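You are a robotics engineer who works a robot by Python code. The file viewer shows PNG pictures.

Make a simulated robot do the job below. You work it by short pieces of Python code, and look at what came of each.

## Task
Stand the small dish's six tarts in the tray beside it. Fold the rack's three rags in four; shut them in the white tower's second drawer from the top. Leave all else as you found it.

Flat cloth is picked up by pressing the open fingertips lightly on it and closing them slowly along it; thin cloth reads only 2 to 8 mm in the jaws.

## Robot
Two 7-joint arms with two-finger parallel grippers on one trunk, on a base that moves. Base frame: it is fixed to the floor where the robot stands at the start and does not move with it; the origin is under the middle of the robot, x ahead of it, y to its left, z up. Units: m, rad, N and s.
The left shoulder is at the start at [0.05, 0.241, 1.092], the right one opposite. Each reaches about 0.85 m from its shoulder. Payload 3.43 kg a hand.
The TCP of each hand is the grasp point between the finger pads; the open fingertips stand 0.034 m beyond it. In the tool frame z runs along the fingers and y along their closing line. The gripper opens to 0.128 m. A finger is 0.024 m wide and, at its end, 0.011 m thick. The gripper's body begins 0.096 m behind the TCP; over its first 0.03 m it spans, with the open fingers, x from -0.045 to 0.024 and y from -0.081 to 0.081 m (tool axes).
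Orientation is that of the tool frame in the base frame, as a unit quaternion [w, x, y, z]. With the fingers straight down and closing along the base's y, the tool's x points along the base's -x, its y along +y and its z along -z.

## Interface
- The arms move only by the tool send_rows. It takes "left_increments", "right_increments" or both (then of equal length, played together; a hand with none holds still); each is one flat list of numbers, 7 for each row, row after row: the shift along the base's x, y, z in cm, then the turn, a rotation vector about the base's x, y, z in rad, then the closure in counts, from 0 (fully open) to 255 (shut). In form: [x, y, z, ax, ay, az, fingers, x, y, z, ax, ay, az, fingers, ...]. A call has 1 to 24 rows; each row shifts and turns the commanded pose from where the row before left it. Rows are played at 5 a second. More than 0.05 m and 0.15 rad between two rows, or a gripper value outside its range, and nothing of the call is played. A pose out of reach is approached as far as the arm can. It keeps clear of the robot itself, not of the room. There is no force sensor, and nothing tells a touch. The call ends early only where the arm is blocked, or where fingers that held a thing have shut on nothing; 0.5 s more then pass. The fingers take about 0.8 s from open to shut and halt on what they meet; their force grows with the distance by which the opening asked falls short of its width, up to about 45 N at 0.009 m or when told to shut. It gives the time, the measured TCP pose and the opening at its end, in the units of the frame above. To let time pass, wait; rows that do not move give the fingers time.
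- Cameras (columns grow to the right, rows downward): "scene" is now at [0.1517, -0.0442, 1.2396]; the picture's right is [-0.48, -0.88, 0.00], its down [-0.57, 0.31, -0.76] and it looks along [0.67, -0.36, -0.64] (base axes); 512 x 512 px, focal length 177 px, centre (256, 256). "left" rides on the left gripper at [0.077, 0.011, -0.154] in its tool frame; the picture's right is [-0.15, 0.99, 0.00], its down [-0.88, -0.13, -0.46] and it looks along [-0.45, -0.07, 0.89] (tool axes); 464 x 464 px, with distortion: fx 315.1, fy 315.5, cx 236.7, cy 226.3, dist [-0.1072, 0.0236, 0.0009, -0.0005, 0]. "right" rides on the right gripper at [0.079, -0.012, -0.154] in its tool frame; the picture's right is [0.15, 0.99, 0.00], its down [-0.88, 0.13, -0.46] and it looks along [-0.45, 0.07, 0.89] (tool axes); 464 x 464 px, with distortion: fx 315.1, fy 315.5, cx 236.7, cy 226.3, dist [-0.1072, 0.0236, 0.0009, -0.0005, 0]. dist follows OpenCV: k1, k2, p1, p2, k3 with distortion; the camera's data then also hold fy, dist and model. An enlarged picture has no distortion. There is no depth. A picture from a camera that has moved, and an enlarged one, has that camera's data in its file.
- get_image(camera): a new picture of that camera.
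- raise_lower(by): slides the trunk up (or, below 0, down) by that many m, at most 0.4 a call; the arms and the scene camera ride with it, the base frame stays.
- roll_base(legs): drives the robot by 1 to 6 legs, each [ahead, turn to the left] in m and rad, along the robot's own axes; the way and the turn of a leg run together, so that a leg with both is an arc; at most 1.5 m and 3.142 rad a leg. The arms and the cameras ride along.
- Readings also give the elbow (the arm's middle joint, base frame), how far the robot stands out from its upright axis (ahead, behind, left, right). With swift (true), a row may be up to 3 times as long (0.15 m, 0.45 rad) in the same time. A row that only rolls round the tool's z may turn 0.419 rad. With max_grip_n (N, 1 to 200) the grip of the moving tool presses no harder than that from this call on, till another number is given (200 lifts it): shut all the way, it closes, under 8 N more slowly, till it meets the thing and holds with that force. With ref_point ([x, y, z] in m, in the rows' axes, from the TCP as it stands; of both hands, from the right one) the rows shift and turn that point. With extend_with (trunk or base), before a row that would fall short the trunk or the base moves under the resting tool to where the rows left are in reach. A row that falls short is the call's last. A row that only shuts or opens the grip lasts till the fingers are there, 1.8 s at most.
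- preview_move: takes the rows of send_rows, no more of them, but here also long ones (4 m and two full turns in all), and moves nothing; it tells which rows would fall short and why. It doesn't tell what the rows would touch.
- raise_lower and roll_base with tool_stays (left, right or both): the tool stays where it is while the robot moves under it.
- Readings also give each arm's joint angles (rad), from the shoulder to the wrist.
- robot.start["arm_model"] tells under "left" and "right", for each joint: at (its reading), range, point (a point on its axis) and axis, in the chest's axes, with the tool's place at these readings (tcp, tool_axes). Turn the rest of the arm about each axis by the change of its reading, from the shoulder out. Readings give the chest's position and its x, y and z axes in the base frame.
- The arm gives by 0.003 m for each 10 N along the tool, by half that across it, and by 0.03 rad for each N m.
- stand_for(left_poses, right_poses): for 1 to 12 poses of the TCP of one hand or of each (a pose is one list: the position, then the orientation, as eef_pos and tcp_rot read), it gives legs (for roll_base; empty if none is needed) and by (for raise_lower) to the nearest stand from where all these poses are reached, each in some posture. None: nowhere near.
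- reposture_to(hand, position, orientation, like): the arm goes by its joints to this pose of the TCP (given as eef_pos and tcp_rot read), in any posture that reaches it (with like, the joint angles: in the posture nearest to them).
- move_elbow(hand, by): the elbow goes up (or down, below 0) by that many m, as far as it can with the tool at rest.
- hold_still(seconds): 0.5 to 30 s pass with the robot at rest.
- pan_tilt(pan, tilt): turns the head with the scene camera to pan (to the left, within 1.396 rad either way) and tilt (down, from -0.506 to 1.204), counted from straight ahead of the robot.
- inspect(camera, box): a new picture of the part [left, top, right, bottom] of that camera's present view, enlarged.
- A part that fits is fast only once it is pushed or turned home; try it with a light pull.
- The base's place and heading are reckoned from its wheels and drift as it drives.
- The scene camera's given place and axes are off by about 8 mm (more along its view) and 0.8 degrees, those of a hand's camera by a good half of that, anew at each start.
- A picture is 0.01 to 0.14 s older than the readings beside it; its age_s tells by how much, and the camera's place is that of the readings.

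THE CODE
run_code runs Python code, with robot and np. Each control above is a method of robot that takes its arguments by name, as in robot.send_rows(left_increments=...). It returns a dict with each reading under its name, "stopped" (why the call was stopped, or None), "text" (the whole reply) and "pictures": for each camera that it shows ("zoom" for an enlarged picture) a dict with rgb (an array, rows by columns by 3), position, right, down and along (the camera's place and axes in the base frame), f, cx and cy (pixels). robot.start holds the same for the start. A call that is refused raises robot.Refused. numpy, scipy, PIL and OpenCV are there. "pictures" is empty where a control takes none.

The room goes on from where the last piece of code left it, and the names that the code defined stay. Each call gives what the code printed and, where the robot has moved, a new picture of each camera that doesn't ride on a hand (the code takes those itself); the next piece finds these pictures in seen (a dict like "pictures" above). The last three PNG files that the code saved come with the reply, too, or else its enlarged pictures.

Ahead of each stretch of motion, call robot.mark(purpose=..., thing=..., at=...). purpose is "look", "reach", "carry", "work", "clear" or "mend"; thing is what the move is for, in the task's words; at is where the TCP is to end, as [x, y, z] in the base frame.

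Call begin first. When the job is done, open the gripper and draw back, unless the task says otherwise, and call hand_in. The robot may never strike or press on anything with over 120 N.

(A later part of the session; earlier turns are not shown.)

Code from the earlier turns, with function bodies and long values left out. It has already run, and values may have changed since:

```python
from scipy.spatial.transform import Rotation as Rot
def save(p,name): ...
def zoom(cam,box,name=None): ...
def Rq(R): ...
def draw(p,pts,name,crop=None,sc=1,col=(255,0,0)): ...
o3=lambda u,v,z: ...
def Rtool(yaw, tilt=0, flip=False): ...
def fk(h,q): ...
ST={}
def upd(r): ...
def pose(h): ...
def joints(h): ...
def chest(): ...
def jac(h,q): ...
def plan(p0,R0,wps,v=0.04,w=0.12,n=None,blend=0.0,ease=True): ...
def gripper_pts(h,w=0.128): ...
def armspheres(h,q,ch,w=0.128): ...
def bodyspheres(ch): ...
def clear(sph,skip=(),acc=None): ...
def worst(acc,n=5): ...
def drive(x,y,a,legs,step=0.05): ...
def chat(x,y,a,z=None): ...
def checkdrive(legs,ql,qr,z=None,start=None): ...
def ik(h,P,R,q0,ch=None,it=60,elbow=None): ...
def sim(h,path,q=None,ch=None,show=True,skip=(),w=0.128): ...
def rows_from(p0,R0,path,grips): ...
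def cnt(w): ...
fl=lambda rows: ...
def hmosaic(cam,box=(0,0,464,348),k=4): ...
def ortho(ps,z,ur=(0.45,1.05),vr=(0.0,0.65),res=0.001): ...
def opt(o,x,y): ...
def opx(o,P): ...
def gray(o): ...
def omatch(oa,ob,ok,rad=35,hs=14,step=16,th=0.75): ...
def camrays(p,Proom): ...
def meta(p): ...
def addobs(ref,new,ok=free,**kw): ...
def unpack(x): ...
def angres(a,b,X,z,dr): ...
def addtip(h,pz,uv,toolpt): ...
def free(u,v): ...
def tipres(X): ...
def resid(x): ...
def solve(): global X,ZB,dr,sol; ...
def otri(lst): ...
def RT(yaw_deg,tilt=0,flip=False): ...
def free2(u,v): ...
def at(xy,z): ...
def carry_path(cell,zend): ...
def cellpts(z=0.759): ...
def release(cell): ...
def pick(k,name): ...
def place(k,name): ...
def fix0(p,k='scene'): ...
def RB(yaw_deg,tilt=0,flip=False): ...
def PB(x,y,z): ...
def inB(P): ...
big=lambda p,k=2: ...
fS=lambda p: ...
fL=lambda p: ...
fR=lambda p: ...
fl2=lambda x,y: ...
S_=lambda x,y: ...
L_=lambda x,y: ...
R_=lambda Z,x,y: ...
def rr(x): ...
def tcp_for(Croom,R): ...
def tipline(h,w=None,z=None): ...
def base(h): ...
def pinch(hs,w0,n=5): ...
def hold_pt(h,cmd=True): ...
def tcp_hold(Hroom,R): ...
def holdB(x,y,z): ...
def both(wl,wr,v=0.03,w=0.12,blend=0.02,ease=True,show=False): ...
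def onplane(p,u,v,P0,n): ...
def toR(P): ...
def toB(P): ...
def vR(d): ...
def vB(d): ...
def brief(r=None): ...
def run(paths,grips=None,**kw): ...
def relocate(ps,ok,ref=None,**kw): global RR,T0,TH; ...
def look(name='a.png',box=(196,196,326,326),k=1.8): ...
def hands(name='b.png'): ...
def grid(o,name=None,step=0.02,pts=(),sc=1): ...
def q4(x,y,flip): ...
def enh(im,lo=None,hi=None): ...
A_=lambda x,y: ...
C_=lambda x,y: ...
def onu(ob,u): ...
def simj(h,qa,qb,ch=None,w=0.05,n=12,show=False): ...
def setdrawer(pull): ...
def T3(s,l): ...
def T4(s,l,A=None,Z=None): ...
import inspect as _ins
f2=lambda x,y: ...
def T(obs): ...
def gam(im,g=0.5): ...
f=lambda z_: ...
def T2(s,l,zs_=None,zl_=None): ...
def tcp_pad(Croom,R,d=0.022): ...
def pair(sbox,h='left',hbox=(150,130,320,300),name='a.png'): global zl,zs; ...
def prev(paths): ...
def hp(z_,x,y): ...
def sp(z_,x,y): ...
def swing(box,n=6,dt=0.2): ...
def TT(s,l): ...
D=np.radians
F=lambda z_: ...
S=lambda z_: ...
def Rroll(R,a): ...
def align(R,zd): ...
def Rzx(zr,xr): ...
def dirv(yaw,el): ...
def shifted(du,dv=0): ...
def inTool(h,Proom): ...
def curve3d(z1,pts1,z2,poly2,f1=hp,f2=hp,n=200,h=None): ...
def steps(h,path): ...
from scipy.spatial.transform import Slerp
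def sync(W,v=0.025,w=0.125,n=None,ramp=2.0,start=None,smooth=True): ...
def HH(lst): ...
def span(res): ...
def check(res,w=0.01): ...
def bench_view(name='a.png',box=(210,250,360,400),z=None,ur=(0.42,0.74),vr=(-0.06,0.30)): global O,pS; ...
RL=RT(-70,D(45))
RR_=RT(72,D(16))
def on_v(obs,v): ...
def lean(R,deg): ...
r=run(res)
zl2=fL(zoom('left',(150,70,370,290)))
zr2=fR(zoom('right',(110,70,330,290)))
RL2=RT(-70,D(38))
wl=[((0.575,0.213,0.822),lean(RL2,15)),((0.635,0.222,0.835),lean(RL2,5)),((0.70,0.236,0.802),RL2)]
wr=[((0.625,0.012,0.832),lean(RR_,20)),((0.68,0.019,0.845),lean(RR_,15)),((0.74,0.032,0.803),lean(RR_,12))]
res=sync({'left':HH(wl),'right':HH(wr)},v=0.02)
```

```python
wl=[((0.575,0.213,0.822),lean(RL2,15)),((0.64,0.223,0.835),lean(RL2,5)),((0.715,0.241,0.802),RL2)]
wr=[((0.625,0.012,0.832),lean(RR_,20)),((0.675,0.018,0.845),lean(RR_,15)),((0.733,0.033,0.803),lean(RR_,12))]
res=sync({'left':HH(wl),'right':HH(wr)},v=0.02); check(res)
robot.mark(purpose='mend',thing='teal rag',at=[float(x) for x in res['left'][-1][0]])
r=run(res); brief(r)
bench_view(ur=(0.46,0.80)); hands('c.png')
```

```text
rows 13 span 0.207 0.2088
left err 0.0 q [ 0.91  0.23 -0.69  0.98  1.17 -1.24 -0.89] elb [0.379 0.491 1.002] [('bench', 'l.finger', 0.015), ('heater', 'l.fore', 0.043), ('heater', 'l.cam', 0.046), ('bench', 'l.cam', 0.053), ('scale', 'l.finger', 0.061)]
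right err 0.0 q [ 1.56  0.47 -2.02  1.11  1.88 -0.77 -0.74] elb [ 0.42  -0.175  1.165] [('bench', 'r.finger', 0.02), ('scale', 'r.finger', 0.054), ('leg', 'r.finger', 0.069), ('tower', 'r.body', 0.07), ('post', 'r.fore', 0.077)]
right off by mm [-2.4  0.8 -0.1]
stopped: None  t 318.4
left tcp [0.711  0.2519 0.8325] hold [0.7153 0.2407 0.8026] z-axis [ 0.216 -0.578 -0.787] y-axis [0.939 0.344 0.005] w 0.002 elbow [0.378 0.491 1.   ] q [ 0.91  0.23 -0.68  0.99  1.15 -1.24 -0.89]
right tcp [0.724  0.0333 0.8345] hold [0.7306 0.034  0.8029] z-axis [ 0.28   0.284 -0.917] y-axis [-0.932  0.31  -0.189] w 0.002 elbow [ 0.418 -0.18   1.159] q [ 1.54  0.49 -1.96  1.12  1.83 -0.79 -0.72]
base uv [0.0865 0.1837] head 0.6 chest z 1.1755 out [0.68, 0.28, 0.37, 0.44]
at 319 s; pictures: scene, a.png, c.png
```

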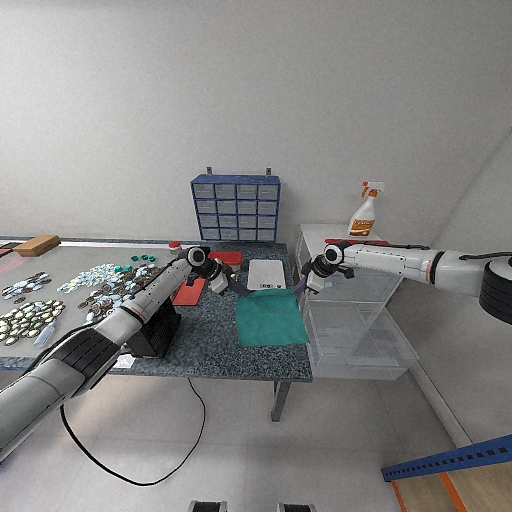

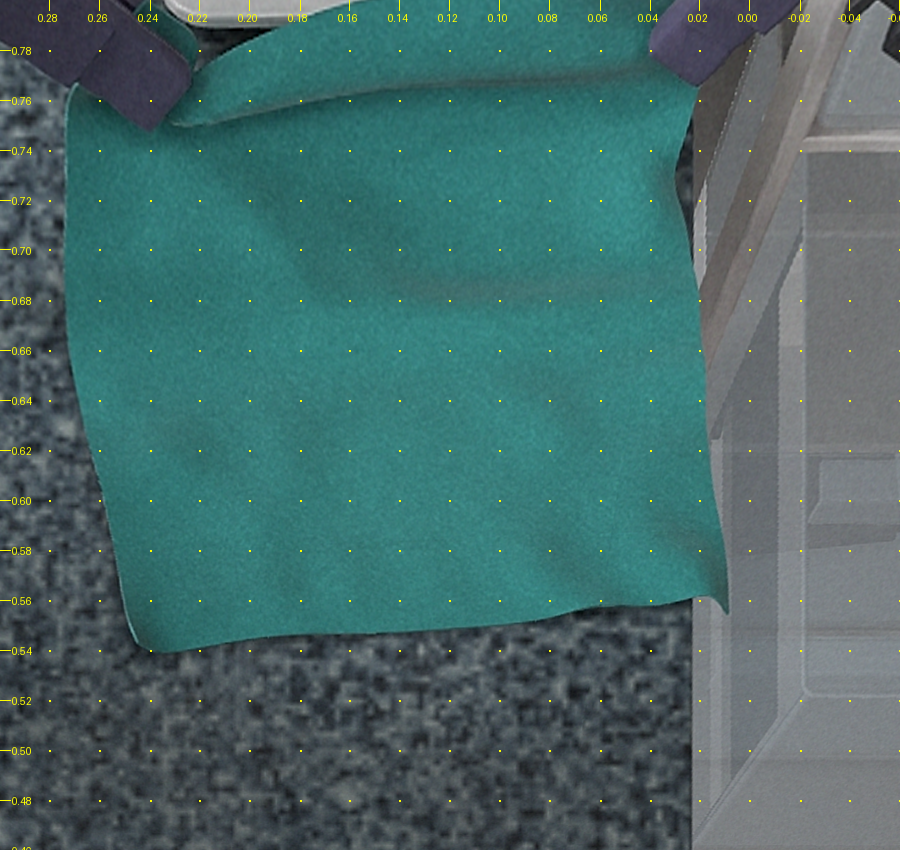

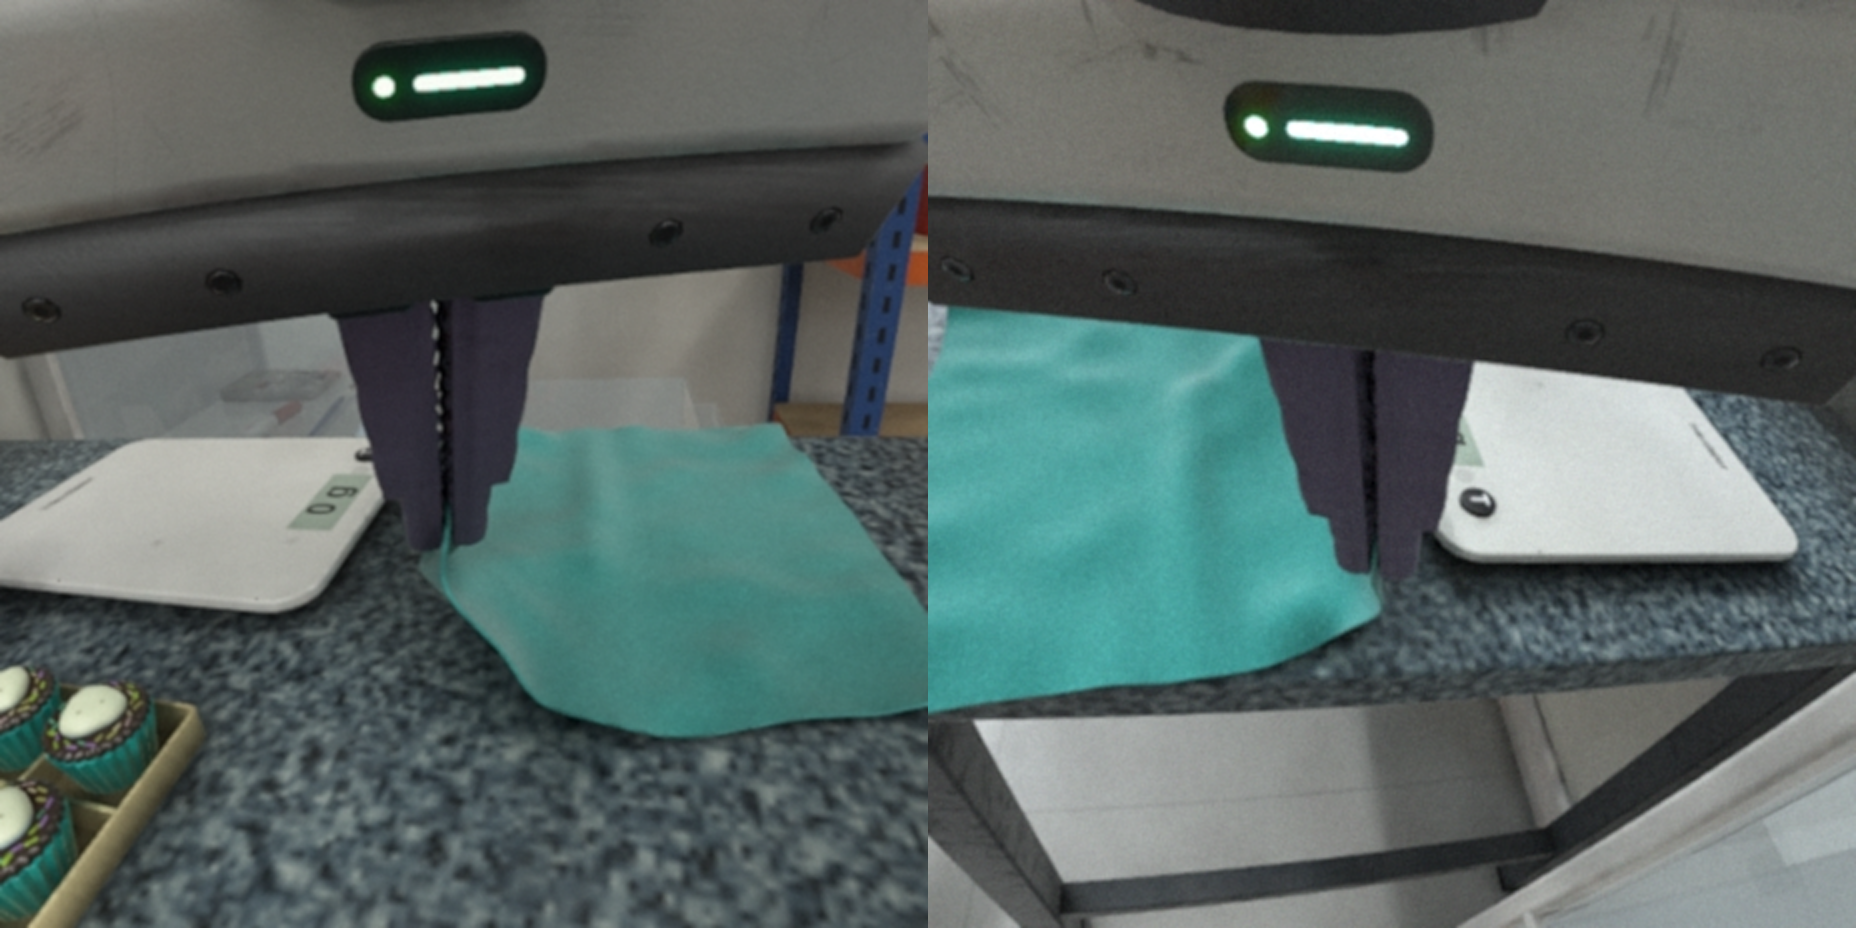

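```python
wl=[((0.68,0.236,0.802),RT(-70,D(42))),((0.637,0.231,0.797),lean(RL,12)),((0.605,0.227,0.779),lean(RL,25)),((0.577,0.224,0.768),lean(RL,30))]
wr=[((0.703,0.029,0.802),lean(RR_,12)),((0.658,0.024,0.797),lean(RR_,18)),((0.625,0.02,0.779),lean(RR_,26)),((0.595,0.017,0.768),lean(RR_,30))]
res=sync({'left':HH(wl),'right':HH(wr)},v=0.017,w=0.1); check(res,0.02)
robot.mark(purpose='work',thing='teal rag',at=[float(x) for x in res['left'][-1][0]])
r=run(res); brief(r)
bench_view()
zl2=fL(zoom('left',(150,70,370,290))); zr2=fR(zoom('right',(110,70,330,290))); save(np.hstack([F(zl2),F(zr2)]),'b.png')
```

```text
rows 11 span 0.2078 0.2087
left err 0.0 q [ 0.16  0.51 -0.65  1.86  0.71 -0.65 -0.85] elb [0.186 0.572 0.906] [('bench', 'l.finger', 0.008), ('heater', 'l.fore', 0.02), ('heater', 'l.cam', 0.037), ('bench', 'l.body', 0.041), ('bench', 'l.cam', 0.046)]
right err 0.0 q [ 1.42  0.92 -2.08  1.97  0.46 -0.62  0.38] elb [ 0.336 -0.286  1.136] [('bench', 'r.finger', 0.009), ('scale', 'r.finger', 0.055), ('leg', 'r.finger', 0.056), ('tower', 'r.body', 0.073), ('post', 'r.fore', 0.08)]
right off by mm [-1.4 -0.1  0.3]
stopped: None  t 321.3
left tcp [0.5579 0.2368 0.7906] hold [0.5768 0.2234 0.7682] z-axis [ 0.572 -0.635 -0.519] y-axis [0.809 0.333 0.484] w 0.002 elbow [0.186 0.572 0.904] q [ 0.16  0.52 -0.65  1.87  0.71 -0.65 -0.84]
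right tcp [0.5775 0.0155 0.7963] hold [0.5934 0.0169 0.7682] z-axis [ 0.542  0.306 -0.783] y-axis [-0.833  0.315 -0.454] w 0.002 elbow [ 0.332 -0.289  1.131] q [ 1.4   0.93 -2.04  1.98  0.49 -0.63  0.34]
base uv [0.0865 0.1837] head 0.6 chest z 1.1742 out [0.52, 0.28, 0.45, 0.55]
at 322 s; pictures: scene, a.png, b.png
```

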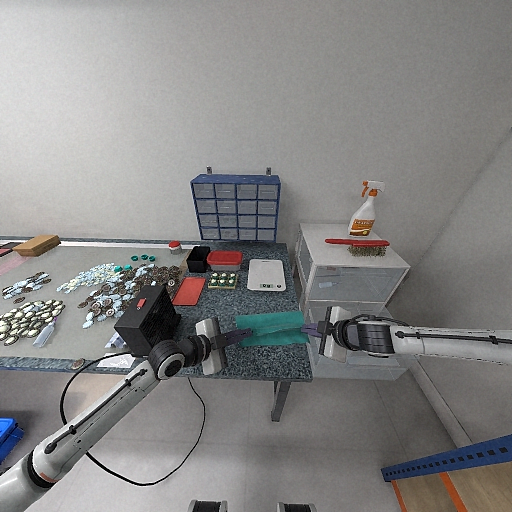

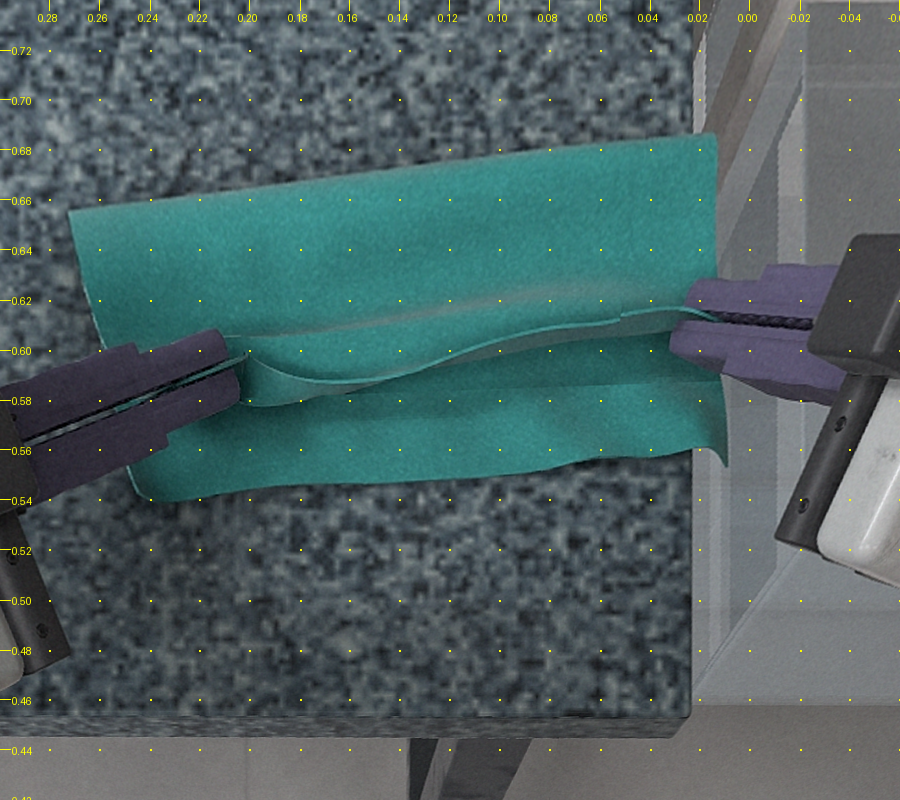

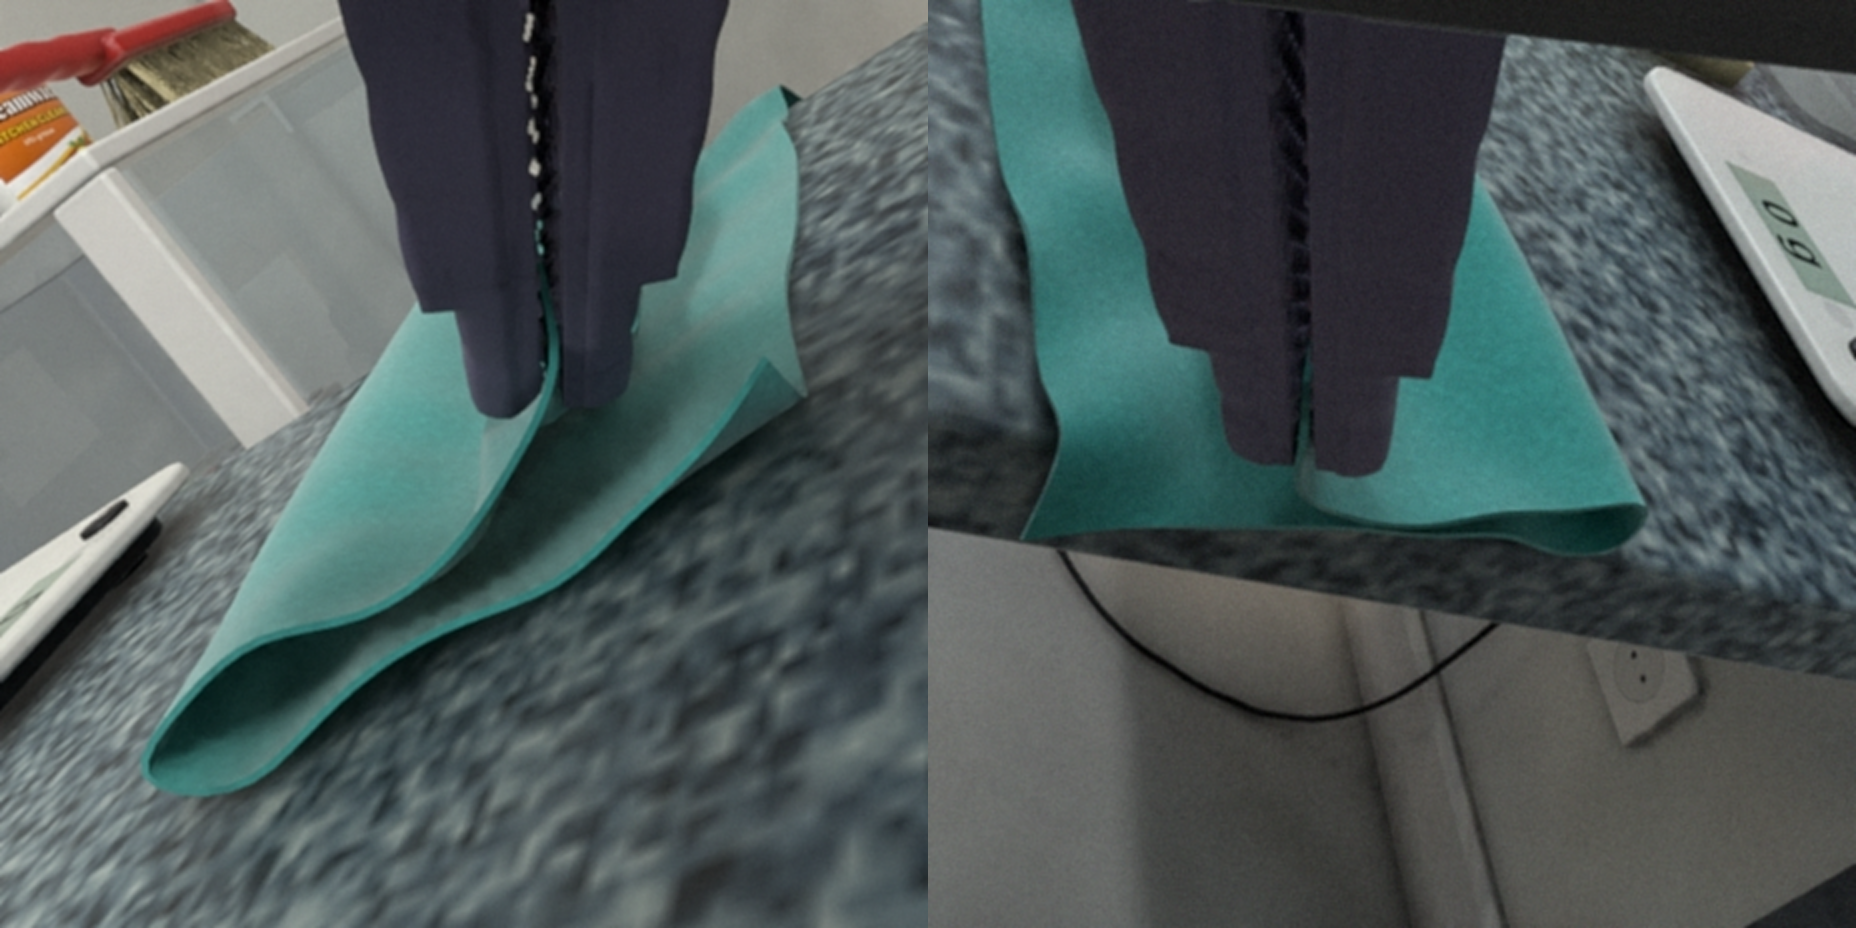

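```python
res=sync({'left':HH([((0.574,0.209,0.767),lean(RL,30))]),'right':HH([((0.592,0.002,0.767),lean(RR_,30))])},n=4)
robot.mark(purpose='work',thing='teal rag',at=[float(x) for x in res['left'][-1][0]])
r=run(res)
bench_view()
zl2=fL(zoom('left',(150,70,370,290))); zr2=fR(zoom('right',(110,70,330,290))); save(np.hstack([F(zl2),F(zr2)]),'b.png')
```

```text
right off by mm [-2.1 -0.4  0.4]
at 323 s; pictures: scene, a.png, b.png
```

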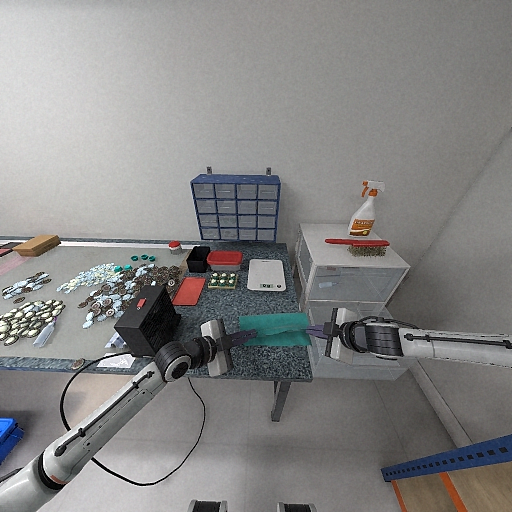

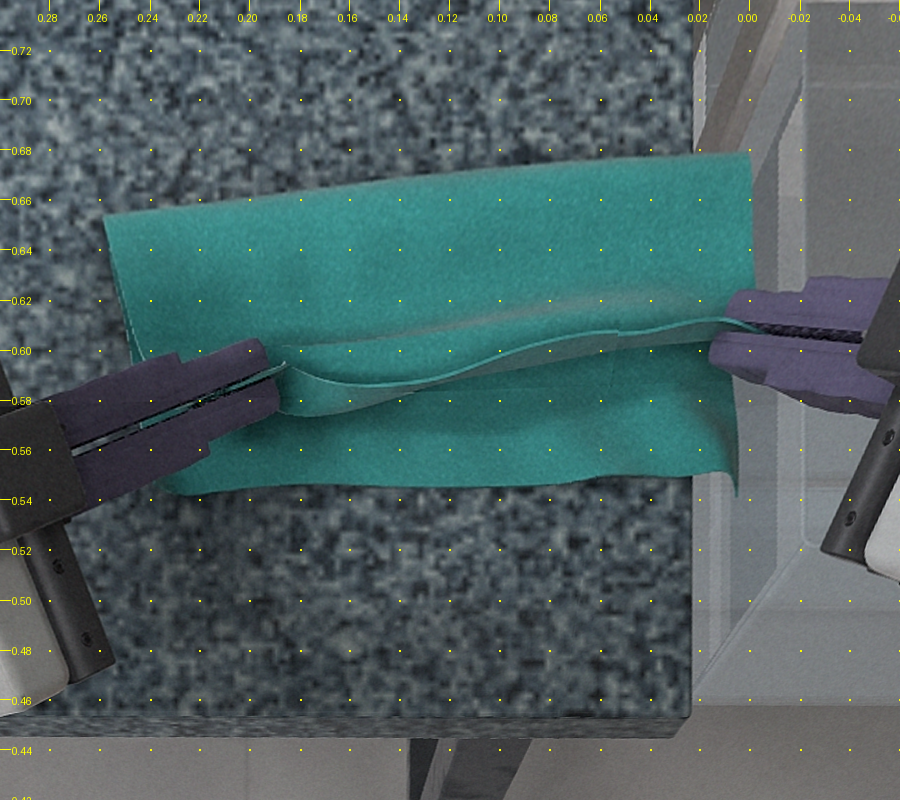

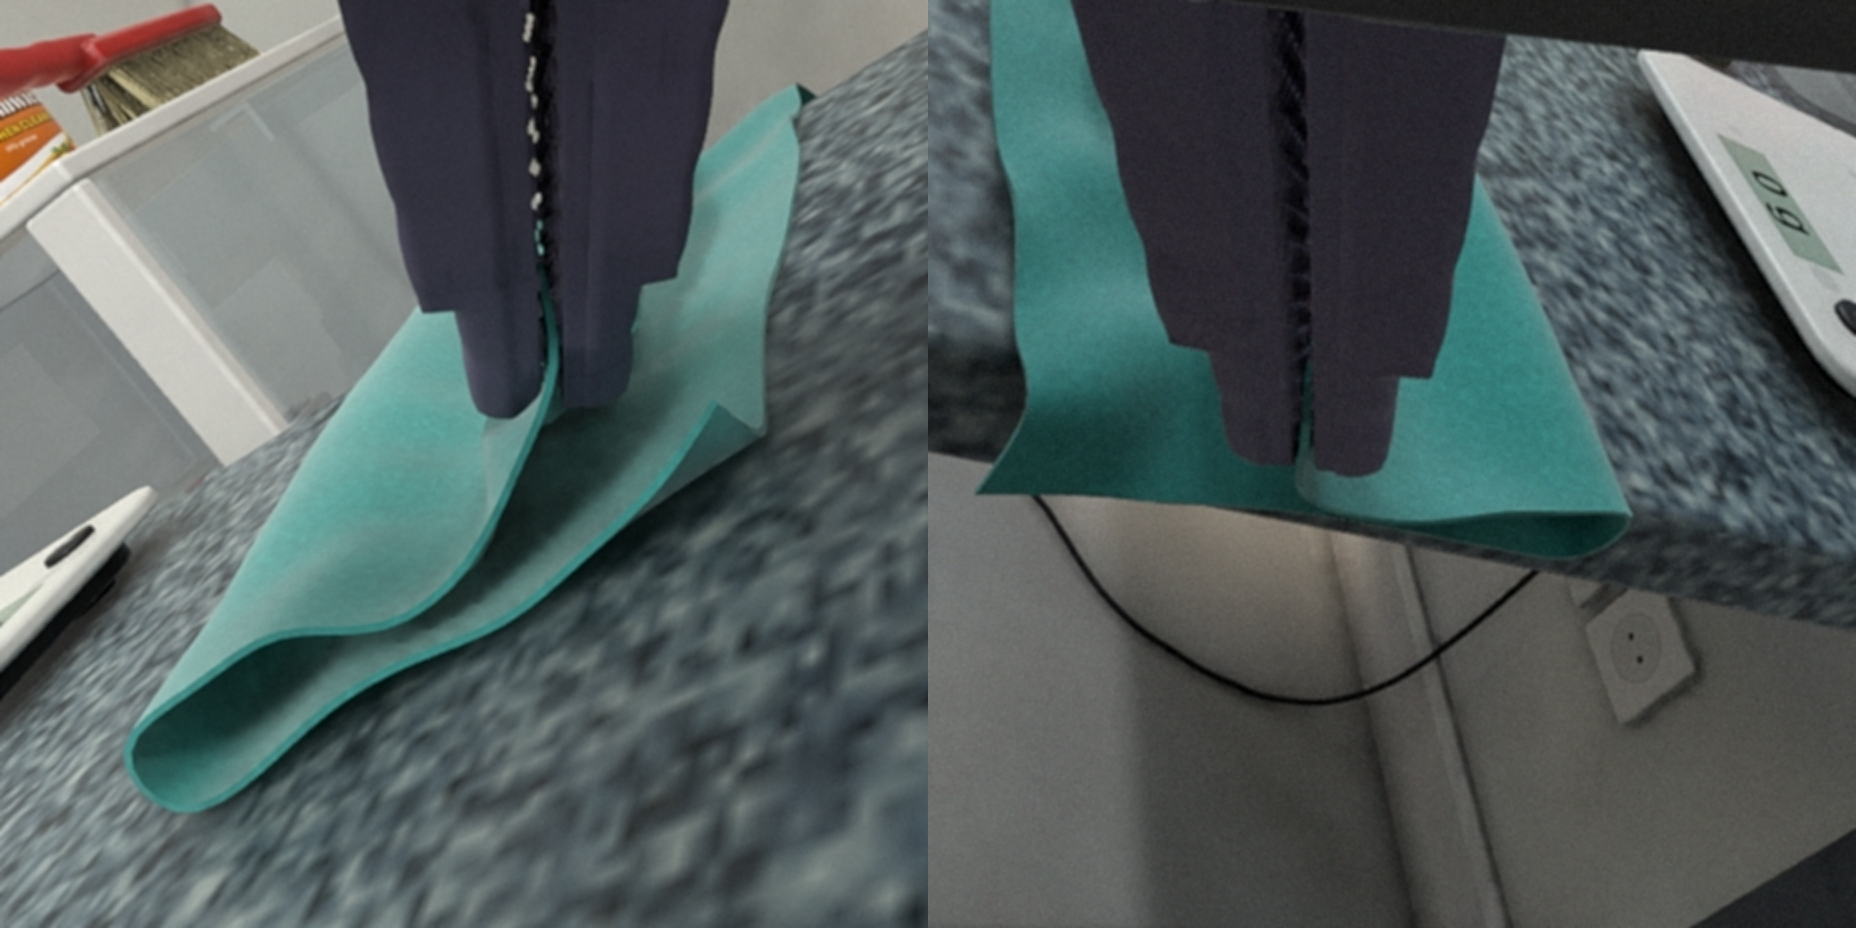

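```python
pl0,Rl0=base('left'); pr0,Rr0=base('right')
for camyaw in (183,3):
    Rs=Rzx(dirv(93,-10),dirv(camyaw,0))
    pre=tcp_pad((0.612,-0.025,0.758),Rs,0.034)
    a1=pr0+vB([-0.008,-0.03,0.015])
    W={'right':[(a1,Rr0),(pre,Rs)]}
    res=sync(W,v=0.025,w=0.135); print(len(res['right'])); sim('right',res['right'],show=(camyaw==183),w=0.05); prev(res)
```

```text
18
0 tcp [ 0.574 -0.006  0.798] elb [ 0.316 -0.302  1.136] wr [ 0.444 -0.077  0.982] [ 1.41  1.   -2.05  1.99  0.49 -0.6   0.3 ] 0.0
1 tcp [ 0.568 -0.025  0.808] elb [ 0.3   -0.314  1.146] wr [ 0.439 -0.096  0.992] [ 1.46  1.07 -2.08  2.02  0.53 -0.57  0.24] 0.0
2 tcp [ 0.569 -0.033  0.81 ] elb [ 0.298 -0.317  1.157] wr [ 0.45  -0.112  0.998] [ 1.53  1.08 -2.14  1.99  0.72 -0.49  0.15] 0.0
3 tcp [ 0.571 -0.038  0.81 ] elb [ 0.304 -0.313  1.173] wr [ 0.469 -0.128  1.003] [ 1.64  1.06 -2.25  1.92  1.06 -0.39 -0.02] 0.0
4 tcp [ 0.573 -0.043  0.81 ] elb [ 0.312 -0.308  1.187] wr [ 0.487 -0.146  1.004] [ 1.73  1.02 -2.36  1.84  1.55 -0.32 -0.36] 0.0
5 tcp [ 0.575 -0.048  0.809] elb [ 0.308 -0.311  1.175] wr [ 0.505 -0.163  1.003] [ 1.65  1.04 -2.25  1.74  1.94 -0.42 -0.68] 0.0
6 tcp [ 0.577 -0.051  0.809] elb [ 0.306 -0.312  1.161] wr [ 0.523 -0.18   0.999] [ 1.56  1.05 -2.13  1.64  2.17 -0.54 -0.83] 0.0
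7 tcp [ 0.579 -0.055  0.807] elb [ 0.309 -0.309  1.15 ] wr [ 0.539 -0.197  0.991] [ 1.48  1.04 -2.05  1.53  2.34 -0.66 -0.92] 0.0
8 tcp [ 0.581 -0.057  0.806] elb [ 0.315 -0.303  1.139] wr [ 0.555 -0.213  0.981] [ 1.42  1.01 -1.99  1.41  2.48 -0.78 -0.97] 0.0
9 tcp [ 0.583 -0.06   0.803] elb [ 0.323 -0.295  1.127] wr [ 0.569 -0.229  0.967] [ 1.36  0.97 -1.95  1.29  2.6  -0.9  -1.  ] 0.0
10 tcp [ 0.586 -0.061  0.801] elb [ 0.332 -0.285  1.113] wr [ 0.582 -0.243  0.951] [ 1.3   0.91 -1.92  1.14  2.71 -1.03 -1.  ] 0.0
11 tcp [ 0.589 -0.062  0.797] elb [ 0.343 -0.271  1.097] wr [ 0.593 -0.255  0.932] [ 1.24  0.85 -1.89  0.98  2.8  -1.16 -0.99] 0.0
12 tcp [ 0.593 -0.063  0.792] elb [ 0.351 -0.252  1.074] wr [ 0.603 -0.266  0.911] [ 1.15  0.77 -1.81  0.79  2.84 -1.31 -0.95] 0.0
13 tcp [ 0.597 -0.062  0.787] elb [ 0.361 -0.222  1.045] wr [ 0.611 -0.276  0.887] [ 1.06  0.65 -1.69  0.53  2.84 -1.5  -0.9 ] 0.0
14 tcp [ 0.602 -0.062  0.78 ] elb [ 0.377 -0.168  1.017] wr [ 0.611 -0.28   0.866] [ 0.99  0.45 -1.58  0.13  2.83 -1.73 -0.87] 0.0091
15 tcp [ 0.608 -0.06   0.773] elb [ 0.372 -0.167  1.009] wr [ 0.601 -0.279  0.85 ] [ 0.96  0.45 -1.49  0.13  2.82 -1.76 -0.78] 0.0303
16 tcp [ 0.612 -0.059  0.766] elb [ 0.368 -0.166  1.003] wr [ 0.594 -0.277  0.838] [ 0.93  0.45 -1.43  0.13  2.82 -1.77 -0.71] 0.0458
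17 tcp [ 0.614 -0.058  0.764] elb [ 0.367 -0.166  1.001] wr [ 0.591 -0.276  0.834] [ 0.92  0.44 -1.38  0.13  2.79 -1.77 -0.68] 0.0509
right err 0.0509 q [ 0.92  0.44 -1.38  0.13  2.79 -1.77 -0.68] elb [ 0.367 -0.166  1.001] [('bench', 'r.finger', 0.014), ('leg', 'r.finger', 0.05), ('post', 'r.fore', 0.05), ('post', 'r.upper', 0.05), ('shelf', 'r.fore', 0.051)]
right hand would fall short: row 15, 16, 17, 18 (row 15: the arm is stretched; short by 0.003 m and 0.052 rad; the last pose is in reach with the trunk moved by -0.1 m; with extend_with the robot looks for a place from which the rows are in reach)
16
right err 0.0517 q [ 0.95  0.5  -1.85  0.25  0.1   1.74 -0.73] elb [ 0.362 -0.182  1.007] [('bench', 'r.finger', 0.014), ('shelf', 'r.fore', 0.032), ('shelf', 'r.upper', 0.032), ('post', 'r.fore', 0.045), ('post', 'r.upper', 0.045)]
right hand would fall short: row 14, 15, 16 (row 14: the arm is stretched; short by 0.007 m and 0.07 rad; the last pose is in reach with the trunk moved by -0.1 m; with extend_with the robot looks for a place from which the rows are in reach)
at 323 s; pictures: scene
```

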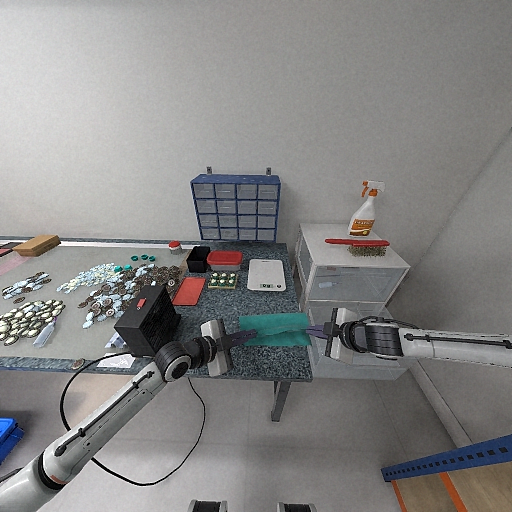

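```python
du,dz=0.13,-0.11
ch=chest(); ch2=(ch[0]+vB([du,0,dz]),ch[1]); off=vB([du,0,dz])
Rs=Rzx(dirv(93,-10),dirv(183,0)); preR=tcp_pad((0.612,-0.025,0.758),Rs,0.034)
for tl,yl in [(38,-86),(28,-86)]:
    Rhd=RT(yl,D(tl)); preL=tcp_hold((0.61,0.155,0.80),Rhd)
    W={'left':[(pl0+vB([-0.012,0.028,0.022]),Rl0),(preL-off,Rhd)],'right':[(pr0+vB([-0.008,-0.03,0.018]),Rr0),(preR-off,Rs)]}
    res=sync(W,v=0.025,w=0.135); print(len(res['right']))
    ql=sim('left',res['left'],show=False,w=0.07); qr=sim('right',res['right'],show=False,w=0.05)
    print(type(ql))
    ql=ql[0] if isinstance(ql,tuple) else ql; qr=qr[0] if isinstance(qr,tuple) else qr
    pl=plan(preL,Rhd,[(tcp_hold((0.615,0.147,0.755),Rhd),Rhd),(tcp_hold((0.615,0.25,0.87),Rhd),Rhd),(tcp_hold((0.61,0.17,0.76),Rhd),Rhd),(tcp_hold((0.61,0.05,0.76),Rhd),Rhd)])
    sim('left',pl,q=ql,ch=ch2,show=False,w=0.07)
    for e in (1.0,1.05):
        o=ik('left',preL,Rhd,ql,ch=ch2,elbow=e); print('  elbow',e,end=' '); sim('left',pl,q=o[0],ch=ch2,show=False,w=0.07)
Rv=Rzx(dirv(93,-90+1e-3),dirv(183,0))
pr=plan(preR,Rs,[(tcp_pad((0.612,0.02,0.753),Rs,0.034),Rs),(tcp_pad((0.608,0.12,0.85),Rzx(dirv(93,-65),dirv(183,0)),0.034),Rzx(dirv(93,-65),dirv(183,0))),(tcp_pad((0.6,0.225,0.775),Rzx(dirv(273,-70),dirv(183,0)),0.034),Rzx(dirv(273,-70),dirv(183,0)))])
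sim('right',pr,q=qr,ch=ch2,w=0.01)
```

```text
18
left err 0.0 q [ 0.71  0.34 -0.72  2.    1.14 -1.59 -0.36] elb [0.333 0.521 0.959] [('bench', 'l.finger', -0.001), ('heater', 'l.cam', 0.039), ('bench', 'l.body', 0.045), ('bench', 'l.cam', 0.048), ('heaterfoot', 'l.cam', 0.064)]
right err 0.0 q [ 0.74  1.14 -1.27  1.33  2.84 -1.35 -0.51] elb [ 0.241 -0.326  1.07 ] [('bench', 'r.finger', 0.014), ('shelf', 'r.fore', 0.032), ('shelf', 'r.upper', 0.032), ('post', 'r.fore', 0.043), ('post', 'r.upper', 0.043)]
<class 'numpy.ndarray'>
left err 0.0 q [ 0.71  0.08 -0.9   1.78  0.93 -1.47 -0.33] elb [0.471 0.442 0.838] [('heater', 'l.fore', -0.058), ('heater', 'l.upper', -0.026), ('bench', 'l.finger', 0.009), ('heaterfoot', 'l.fore', 0.016), ('heaterfoot', 'l.upper', 0.016)]
  elbow 1.0 left err 0.0 q [ 1.36  0.29 -1.62  1.78  1.37 -0.84 -0.02] elb [0.554 0.503 1.   ] [('bench', 'l.finger', 0.009), ('heater', 'l.fore', 0.027), ('heater', 'l.upper', 0.027), ('leg', 'l.finger', 0.041), ('heater', 'l.cam', 0.064)]
  elbow 1.05 left err 0.0 q [ 1.41  0.29 -1.68  1.78  1.4  -0.79 -0.01] elb [0.557 0.502 1.015] [('bench', 'l.finger', 0.009), ('heater', 'l.fore', 0.035), ('leg', 'l.finger', 0.041), ('heater', 'l.upper', 0.042), ('heater', 'l.cam', 0.064)]
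18
left err 0.0 q [ 0.8   0.22 -0.77  1.94  1.06 -1.78 -0.28] elb [0.357 0.485 0.972] [('bench', 'l.finger', -0.001), ('heater', 'l.cam', 0.04), ('bench', 'l.body', 0.045), ('bench', 'l.cam', 0.048), ('heaterfoot', 'l.cam', 0.064)]
right err 0.0 q [ 0.74  1.14 -1.27  1.33  2.84 -1.35 -0.51] elb [ 0.241 -0.326  1.07 ] [('bench', 'r.finger', 0.014), ('shelf', 'r.fore', 0.032), ('shelf', 'r.upper', 0.032), ('post', 'r.fore', 0.043), ('post', 'r.upper', 0.043)]
<class 'numpy.ndarray'>
left err 0.0 q [ 0.8  -0.03 -0.94  1.68  0.87 -1.64 -0.27] elb [0.49  0.407 0.858] [('heater', 'l.fore', -0.065), ('heater', 'l.upper', -0.059), ('bench', 'l.finger', 0.01), ('heaterfoot', 'l.fore', 0.024), ('heaterfoot', 'l.upper', 0.024)]
  elbow 1.0 left err 0.0 q [ 1.4   0.17 -1.59  1.68  1.4  -1.05  0.01] elb [0.563 0.465 1.012] [('bench', 'l.finger', 0.01), ('heater', 'l.fore', 0.04), ('heater', 'l.upper', 0.04), ('leg', 'l.finger', 0.041), ('heater', 'l.cam', 0.096)]
  elbow 1.05 left err 0.0 q [ 1.45  0.17 -1.64  1.68  1.43 -1.01  0.01] elb [0.565 0.464 1.025] [('bench', 'l.finger', 0.01), ('leg', 'l.finger', 0.041), ('heater', 'l.fore', 0.052), ('heater', 'l.upper', 0.053), ('heater', 'l.cam', 0.096)]
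0 tcp [ 0.614 -0.039  0.762] elb [ 0.373 -0.324  0.957] wr [ 0.626 -0.271  0.803] [ 0.74  1.13 -1.28  1.38  2.84 -1.29 -0.5 ] 0.0
1 tcp [ 0.614 -0.008  0.764] elb [ 0.376 -0.323  0.959] wr [ 0.626 -0.239  0.814] [ 0.76  1.13 -1.29  1.48  2.79 -1.17 -0.44] 0.0
2 tcp [0.613 0.006 0.779] elb [ 0.374 -0.331  0.977] wr [ 0.625 -0.217  0.856] [ 0.85  1.18 -1.32  1.63  2.67 -1.05 -0.28] 0.0
3 tcp [0.612 0.021 0.794] elb [ 0.377 -0.334  0.993] wr [ 0.623 -0.191  0.897] [ 0.96  1.2  -1.35  1.76  2.51 -0.96 -0.07] 0.0
4 tcp [0.612 0.035 0.809] elb [ 0.384 -0.334  1.006] wr [ 0.622 -0.163  0.936] [ 1.08  1.2  -1.39  1.87  2.34 -0.92  0.16] 0.0
5 tcp [0.611 0.05  0.824] elb [ 0.398 -0.33   1.017] wr [ 0.621 -0.133  0.973] [ 1.2   1.17 -1.43  1.95  2.16 -0.93  0.41] 0.0
6 tcp [0.61  0.065 0.839] elb [ 0.417 -0.321  1.028] wr [ 0.619 -0.099  1.009] [ 1.32  1.12 -1.46  2.01  2.01 -0.98  0.65] 0.0
7 tcp [0.61  0.079 0.854] elb [ 0.441 -0.307  1.041] wr [ 0.617 -0.064  1.041] [ 1.43  1.03 -1.48  2.04  1.9  -1.06  0.85] 0.0
8 tcp [0.609 0.094 0.869] elb [ 0.468 -0.288  1.057] wr [ 0.615 -0.026  1.072] [ 1.52  0.93 -1.49  2.05  1.83 -1.16  1.02] 0.0
9 tcp [0.608 0.109 0.879] elb [ 0.495 -0.261  1.073] wr [0.613 0.014 1.095] [ 1.61  0.81 -1.51  2.03  1.79 -1.26  1.16] 0.0
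10 tcp [0.607 0.129 0.868] elb [ 0.521 -0.227  1.083] wr [0.611 0.06  1.093] [ 1.64  0.67 -1.56  1.99  1.73 -1.32  1.27] 0.0
11 tcp [0.606 0.148 0.857] elb [ 0.543 -0.187  1.092] wr [0.608 0.106 1.089] [ 1.67  0.52 -1.61  1.93  1.7  -1.38  1.36] 0.0
12 tcp [0.604 0.168 0.846] elb [ 0.56  -0.143  1.099] wr [0.605 0.153 1.081] [ 1.69  0.37 -1.65  1.85  1.68 -1.44  1.43] 0.0
13 tcp [0.603 0.188 0.835] elb [ 0.57  -0.097  1.102] wr [0.602 0.201 1.07 ] [ 1.7   0.22 -1.69  1.75  1.68 -1.51  1.48] 0.0
14 tcp [0.601 0.207 0.824] elb [ 0.573 -0.048  1.102] wr [0.599 0.248 1.056] [ 1.7   0.06 -1.74  1.62  1.69 -1.58  1.5 ] 0.0
15 tcp [0.6   0.227 0.812] elb [0.569 0.001 1.097] wr [0.596 0.294 1.039] [ 1.69 -0.1  -1.78  1.46  1.7  -1.65  1.49] 0.0
16 tcp [0.599 0.237 0.807] elb [0.564 0.025 1.093] wr [0.595 0.317 1.029] [ 1.68 -0.18 -1.81  1.37  1.7  -1.69  1.48] 0.0
right err 0.0 q [ 1.68 -0.18 -1.81  1.37  1.7  -1.69  1.48] elb [0.564 0.025 1.093] [('bench', 'r.finger', 0.003), ('post', 'r.fore', 0.034), ('post', 'r.upper', 0.034), ('dfront', 'r.body', 0.049), ('dhandle', 'r.body', 0.062)]
at 323 s; pictures: none, as the robot has not moved
```

```python
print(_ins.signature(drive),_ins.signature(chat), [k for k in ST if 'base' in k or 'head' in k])
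def moved(legs,dz=0):
    # rigid transform (base frame) for a drive; returns function on (P,R) and the new chest
    bp=np.array(PB(0,0,0)); hd=np.arctan2(*(PB(1,0,0)-bp)[[1,0]]); p=bp.copy(); h=hd
    for a,t in legs:
        if abs(t)<1e-6: p=p+a*np.array([np.cos(h),np.sin(h),0])
        else: p=p+a/t*np.array([np.sin(h+t)-np.sin(h),-np.cos(h+t)+np.cos(h),0])
        h+=t
    Rz=Rot.from_euler('z',h-hd).as_matrix()
    f=lambda P,R:(Rz@(P-bp)+p+[0,0,dz],Rz@R)
    g=lambda P,R:(Rz.T@(P-p-[0,0,dz])+bp,Rz.T@R)
    return f,g,f(*chest())
for legs,dz in [([[0.09,0.35]],0),([[0.09,0.35]],-0.06),([[0.11,0.3]],-0.03)]:
    f,g_,ch2=moved(legs,dz); print('---',legs,dz,toR(ch2[0]).round(3))
    Rhd=RT(-86,D(35)); preL=tcp_hold((0.61,0.155,0.80),Rhd)
    pl=plan(preL,Rhd,[(tcp_hold((0.615,0.147,0.755),Rhd),Rhd),(tcp_hold((0.56,0.30,0.90),Rhd),Rhd),(tcp_hold((0.61,0.17,0.76),Rhd),Rhd),(tcp_hold((0.61,0.05,0.76),Rhd),Rhd)])
    o=ik('left',preL,Rhd,np.array([0.7,0.4,-0.75,1.7,1.1,-1.3,-0.5]),ch=ch2); sim('left',pl,q=o[0],ch=ch2,show=False,w=0.07)
    for cy,q0 in [(183,[0.9,0.9,-1.4,1.5,2.7,-1.2,-0.5]),(3,[0.9,0.9,-1.4,1.5,2.7,-1.2,2.6]),(3,[0.9,0.9,-1.6,1.5,0,1.2,-0.7])]:
        Rs=Rzx(dirv(93,-10),dirv(cy,0)); preR=tcp_pad((0.612,-0.025,0.758),Rs,0.034)
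        Ra=Rzx(dirv(93,-65),dirv(cy,0)); Rb=Rzx(dirv(273,-70),dirv(cy,0))
        pr=plan(preR,Rs,[(tcp_pad((0.612,0.02,0.753),Rs,0.034),Rs),(tcp_pad((0.608,0.12,0.85),Ra,0.034),Ra),(tcp_pad((0.6,0.225,0.775),Rb,0.034),Rb)])
        o=ik('right',preR,Rs,np.array(q0),ch=ch2); print(cy,o[0].round(2),end=' '); sim('right',pr,q=o[0],ch=ch2,show=False,w=0.01)
```

```text
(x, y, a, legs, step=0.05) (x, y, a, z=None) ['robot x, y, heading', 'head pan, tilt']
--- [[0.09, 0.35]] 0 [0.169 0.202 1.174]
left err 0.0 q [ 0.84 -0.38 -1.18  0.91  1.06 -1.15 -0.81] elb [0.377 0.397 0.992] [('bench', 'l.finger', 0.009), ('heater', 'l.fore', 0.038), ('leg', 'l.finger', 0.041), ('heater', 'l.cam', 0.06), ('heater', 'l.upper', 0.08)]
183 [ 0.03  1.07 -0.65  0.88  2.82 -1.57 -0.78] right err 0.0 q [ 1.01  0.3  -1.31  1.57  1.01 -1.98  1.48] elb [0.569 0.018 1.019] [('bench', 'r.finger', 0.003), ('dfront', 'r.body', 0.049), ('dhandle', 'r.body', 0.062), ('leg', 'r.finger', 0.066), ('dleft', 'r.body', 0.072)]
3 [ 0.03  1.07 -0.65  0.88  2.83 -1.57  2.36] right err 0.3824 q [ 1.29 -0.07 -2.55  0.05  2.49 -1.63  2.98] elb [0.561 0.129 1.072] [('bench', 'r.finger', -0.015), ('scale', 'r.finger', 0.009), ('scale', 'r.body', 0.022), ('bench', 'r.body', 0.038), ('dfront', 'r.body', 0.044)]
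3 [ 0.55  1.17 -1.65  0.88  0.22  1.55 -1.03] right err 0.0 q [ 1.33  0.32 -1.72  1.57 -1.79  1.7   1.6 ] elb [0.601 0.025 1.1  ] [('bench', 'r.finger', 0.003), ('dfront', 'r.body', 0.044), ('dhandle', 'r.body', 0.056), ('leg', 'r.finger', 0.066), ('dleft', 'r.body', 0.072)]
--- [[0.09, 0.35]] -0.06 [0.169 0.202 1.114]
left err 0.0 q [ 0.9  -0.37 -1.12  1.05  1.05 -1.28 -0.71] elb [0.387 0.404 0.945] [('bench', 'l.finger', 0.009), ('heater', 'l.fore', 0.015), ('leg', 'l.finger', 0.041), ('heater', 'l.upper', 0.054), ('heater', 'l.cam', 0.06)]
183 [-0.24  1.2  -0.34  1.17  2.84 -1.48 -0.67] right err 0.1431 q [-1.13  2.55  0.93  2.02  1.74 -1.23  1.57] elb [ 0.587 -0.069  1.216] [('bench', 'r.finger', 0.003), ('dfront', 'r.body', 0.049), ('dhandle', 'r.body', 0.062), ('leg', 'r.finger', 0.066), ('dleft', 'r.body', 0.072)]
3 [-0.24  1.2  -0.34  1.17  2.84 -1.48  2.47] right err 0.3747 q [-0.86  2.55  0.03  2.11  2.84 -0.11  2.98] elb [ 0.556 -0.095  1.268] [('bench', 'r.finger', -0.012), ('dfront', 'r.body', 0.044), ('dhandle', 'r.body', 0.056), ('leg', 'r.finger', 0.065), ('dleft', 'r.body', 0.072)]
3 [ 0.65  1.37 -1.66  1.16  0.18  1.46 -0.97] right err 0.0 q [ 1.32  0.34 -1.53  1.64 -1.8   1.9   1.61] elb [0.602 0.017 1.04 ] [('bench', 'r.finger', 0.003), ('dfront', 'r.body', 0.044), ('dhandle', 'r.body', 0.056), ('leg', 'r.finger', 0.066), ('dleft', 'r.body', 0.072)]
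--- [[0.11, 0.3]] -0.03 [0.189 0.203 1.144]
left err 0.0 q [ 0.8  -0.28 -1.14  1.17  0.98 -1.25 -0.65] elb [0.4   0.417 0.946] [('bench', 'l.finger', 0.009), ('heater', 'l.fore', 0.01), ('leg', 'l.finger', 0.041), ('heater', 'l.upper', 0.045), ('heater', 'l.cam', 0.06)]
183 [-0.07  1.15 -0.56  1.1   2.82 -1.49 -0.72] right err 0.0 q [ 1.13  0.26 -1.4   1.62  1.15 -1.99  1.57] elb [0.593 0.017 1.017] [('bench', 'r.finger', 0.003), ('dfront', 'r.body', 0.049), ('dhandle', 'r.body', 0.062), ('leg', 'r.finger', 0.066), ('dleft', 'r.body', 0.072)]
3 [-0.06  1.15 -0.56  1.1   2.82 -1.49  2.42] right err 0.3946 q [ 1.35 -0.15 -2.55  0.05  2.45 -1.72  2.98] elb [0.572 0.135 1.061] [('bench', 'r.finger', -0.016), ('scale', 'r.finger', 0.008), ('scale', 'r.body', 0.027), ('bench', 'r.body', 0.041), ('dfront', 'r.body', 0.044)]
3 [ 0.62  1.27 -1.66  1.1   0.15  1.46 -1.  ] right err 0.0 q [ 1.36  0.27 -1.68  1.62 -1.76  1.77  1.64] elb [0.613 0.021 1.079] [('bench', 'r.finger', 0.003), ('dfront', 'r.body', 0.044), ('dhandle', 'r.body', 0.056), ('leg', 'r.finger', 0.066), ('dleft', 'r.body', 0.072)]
at 323 s; pictures: none, as the robot has not moved
```

```python
pl0,Rl0=base('left'); pr0,Rr0=base('right')
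Rhd=RT(-86,D(35)); Rs=Rzx(dirv(90,-10),dirv(180,0))
Rpart=Slerp([0,1],Rot.from_matrix([Rr0,Rs]))(0.45).as_matrix()
W={'left':[(pl0+vB([-0.014,0.024,0.026]),Rl0),(tcp_hold((0.595,0.19,0.835),Rhd),Rhd)],
   'right':[(pr0+vB([-0.012,-0.026,0.02]),Rr0),(tcp_pad((0.60,-0.04,0.795),Rpart,0.034),Rpart)]}
res=sync(W,v=0.022,w=0.135); check(res,0.03); n=len(res['left'])
robot.mark(purpose='clear',thing='teal rag',at=[float(x) for x in res['right'][-1][0]])
r=run({'left':[(pl0,Rl0)]+res['left'],'right':[(pr0,Rr0)]+res['right']},{'left':[cnt(0.024)]*5+[cnt(0.07)]*(n-4),'right':[cnt(0.024)]*5+[cnt(0.05)]*(n-4)}); brief(r)
bench_view()
zl2=fL(zoom('left',(60,30,400,370))); zr2=fR(zoom('right',(60,30,400,370))); save(np.hstack([F(zl2),F(zr2)]),'b.png')
```

```text
rows 10 span 0.2173 0.2748
left err 0.0 q [ 0.8   0.3  -0.74  1.47  1.17 -1.46 -0.76] elb [0.354 0.51  0.976] [('bench', 'l.finger', 0.009), ('heater', 'l.cam', 0.039), ('bench', 'l.body', 0.046), ('bench', 'l.cam', 0.049), ('heater', 'l.fore', 0.058)]
right err 0.0 q [ 1.44  1.01 -1.98  1.39  2.49 -0.8  -0.96] elb [ 0.316 -0.303  1.143] [('bench', 'r.finger', 0.019), ('shelf', 'r.fore', 0.049), ('shelf', 'r.upper', 0.049), ('post', 'r.fore', 0.049), ('post', 'r.upper', 0.049)]
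right off by mm [-1.4  0.1  0.1]
stopped: None  t 325.9
left tcp [0.5939 0.1993 0.8656] hold [0.5945 0.189  0.835 ] z-axis [ 0.036 -0.571 -0.82 ] y-axis [ 0.998  0.07  -0.005] w 0.0704 elbow [0.354 0.508 0.976] q [ 0.8   0.29 -0.74  1.46  1.16 -1.47 -0.76]
right tcp [ 0.594  -0.0624  0.8201] hold [ 0.5923 -0.0464  0.7921] z-axis [ 0.133  0.663 -0.737] y-axis [-0.746  0.557  0.366] w 0.05 elbow [ 0.31  -0.305  1.133] q [ 1.36  1.02 -1.86  1.4   2.4  -0.82 -0.92]
base uv [0.0865 0.1837] head 0.6 chest z 1.1752 out [0.58, 0.28, 0.39, 0.56]
at 326 s; pictures: scene, a.png, b.png
```

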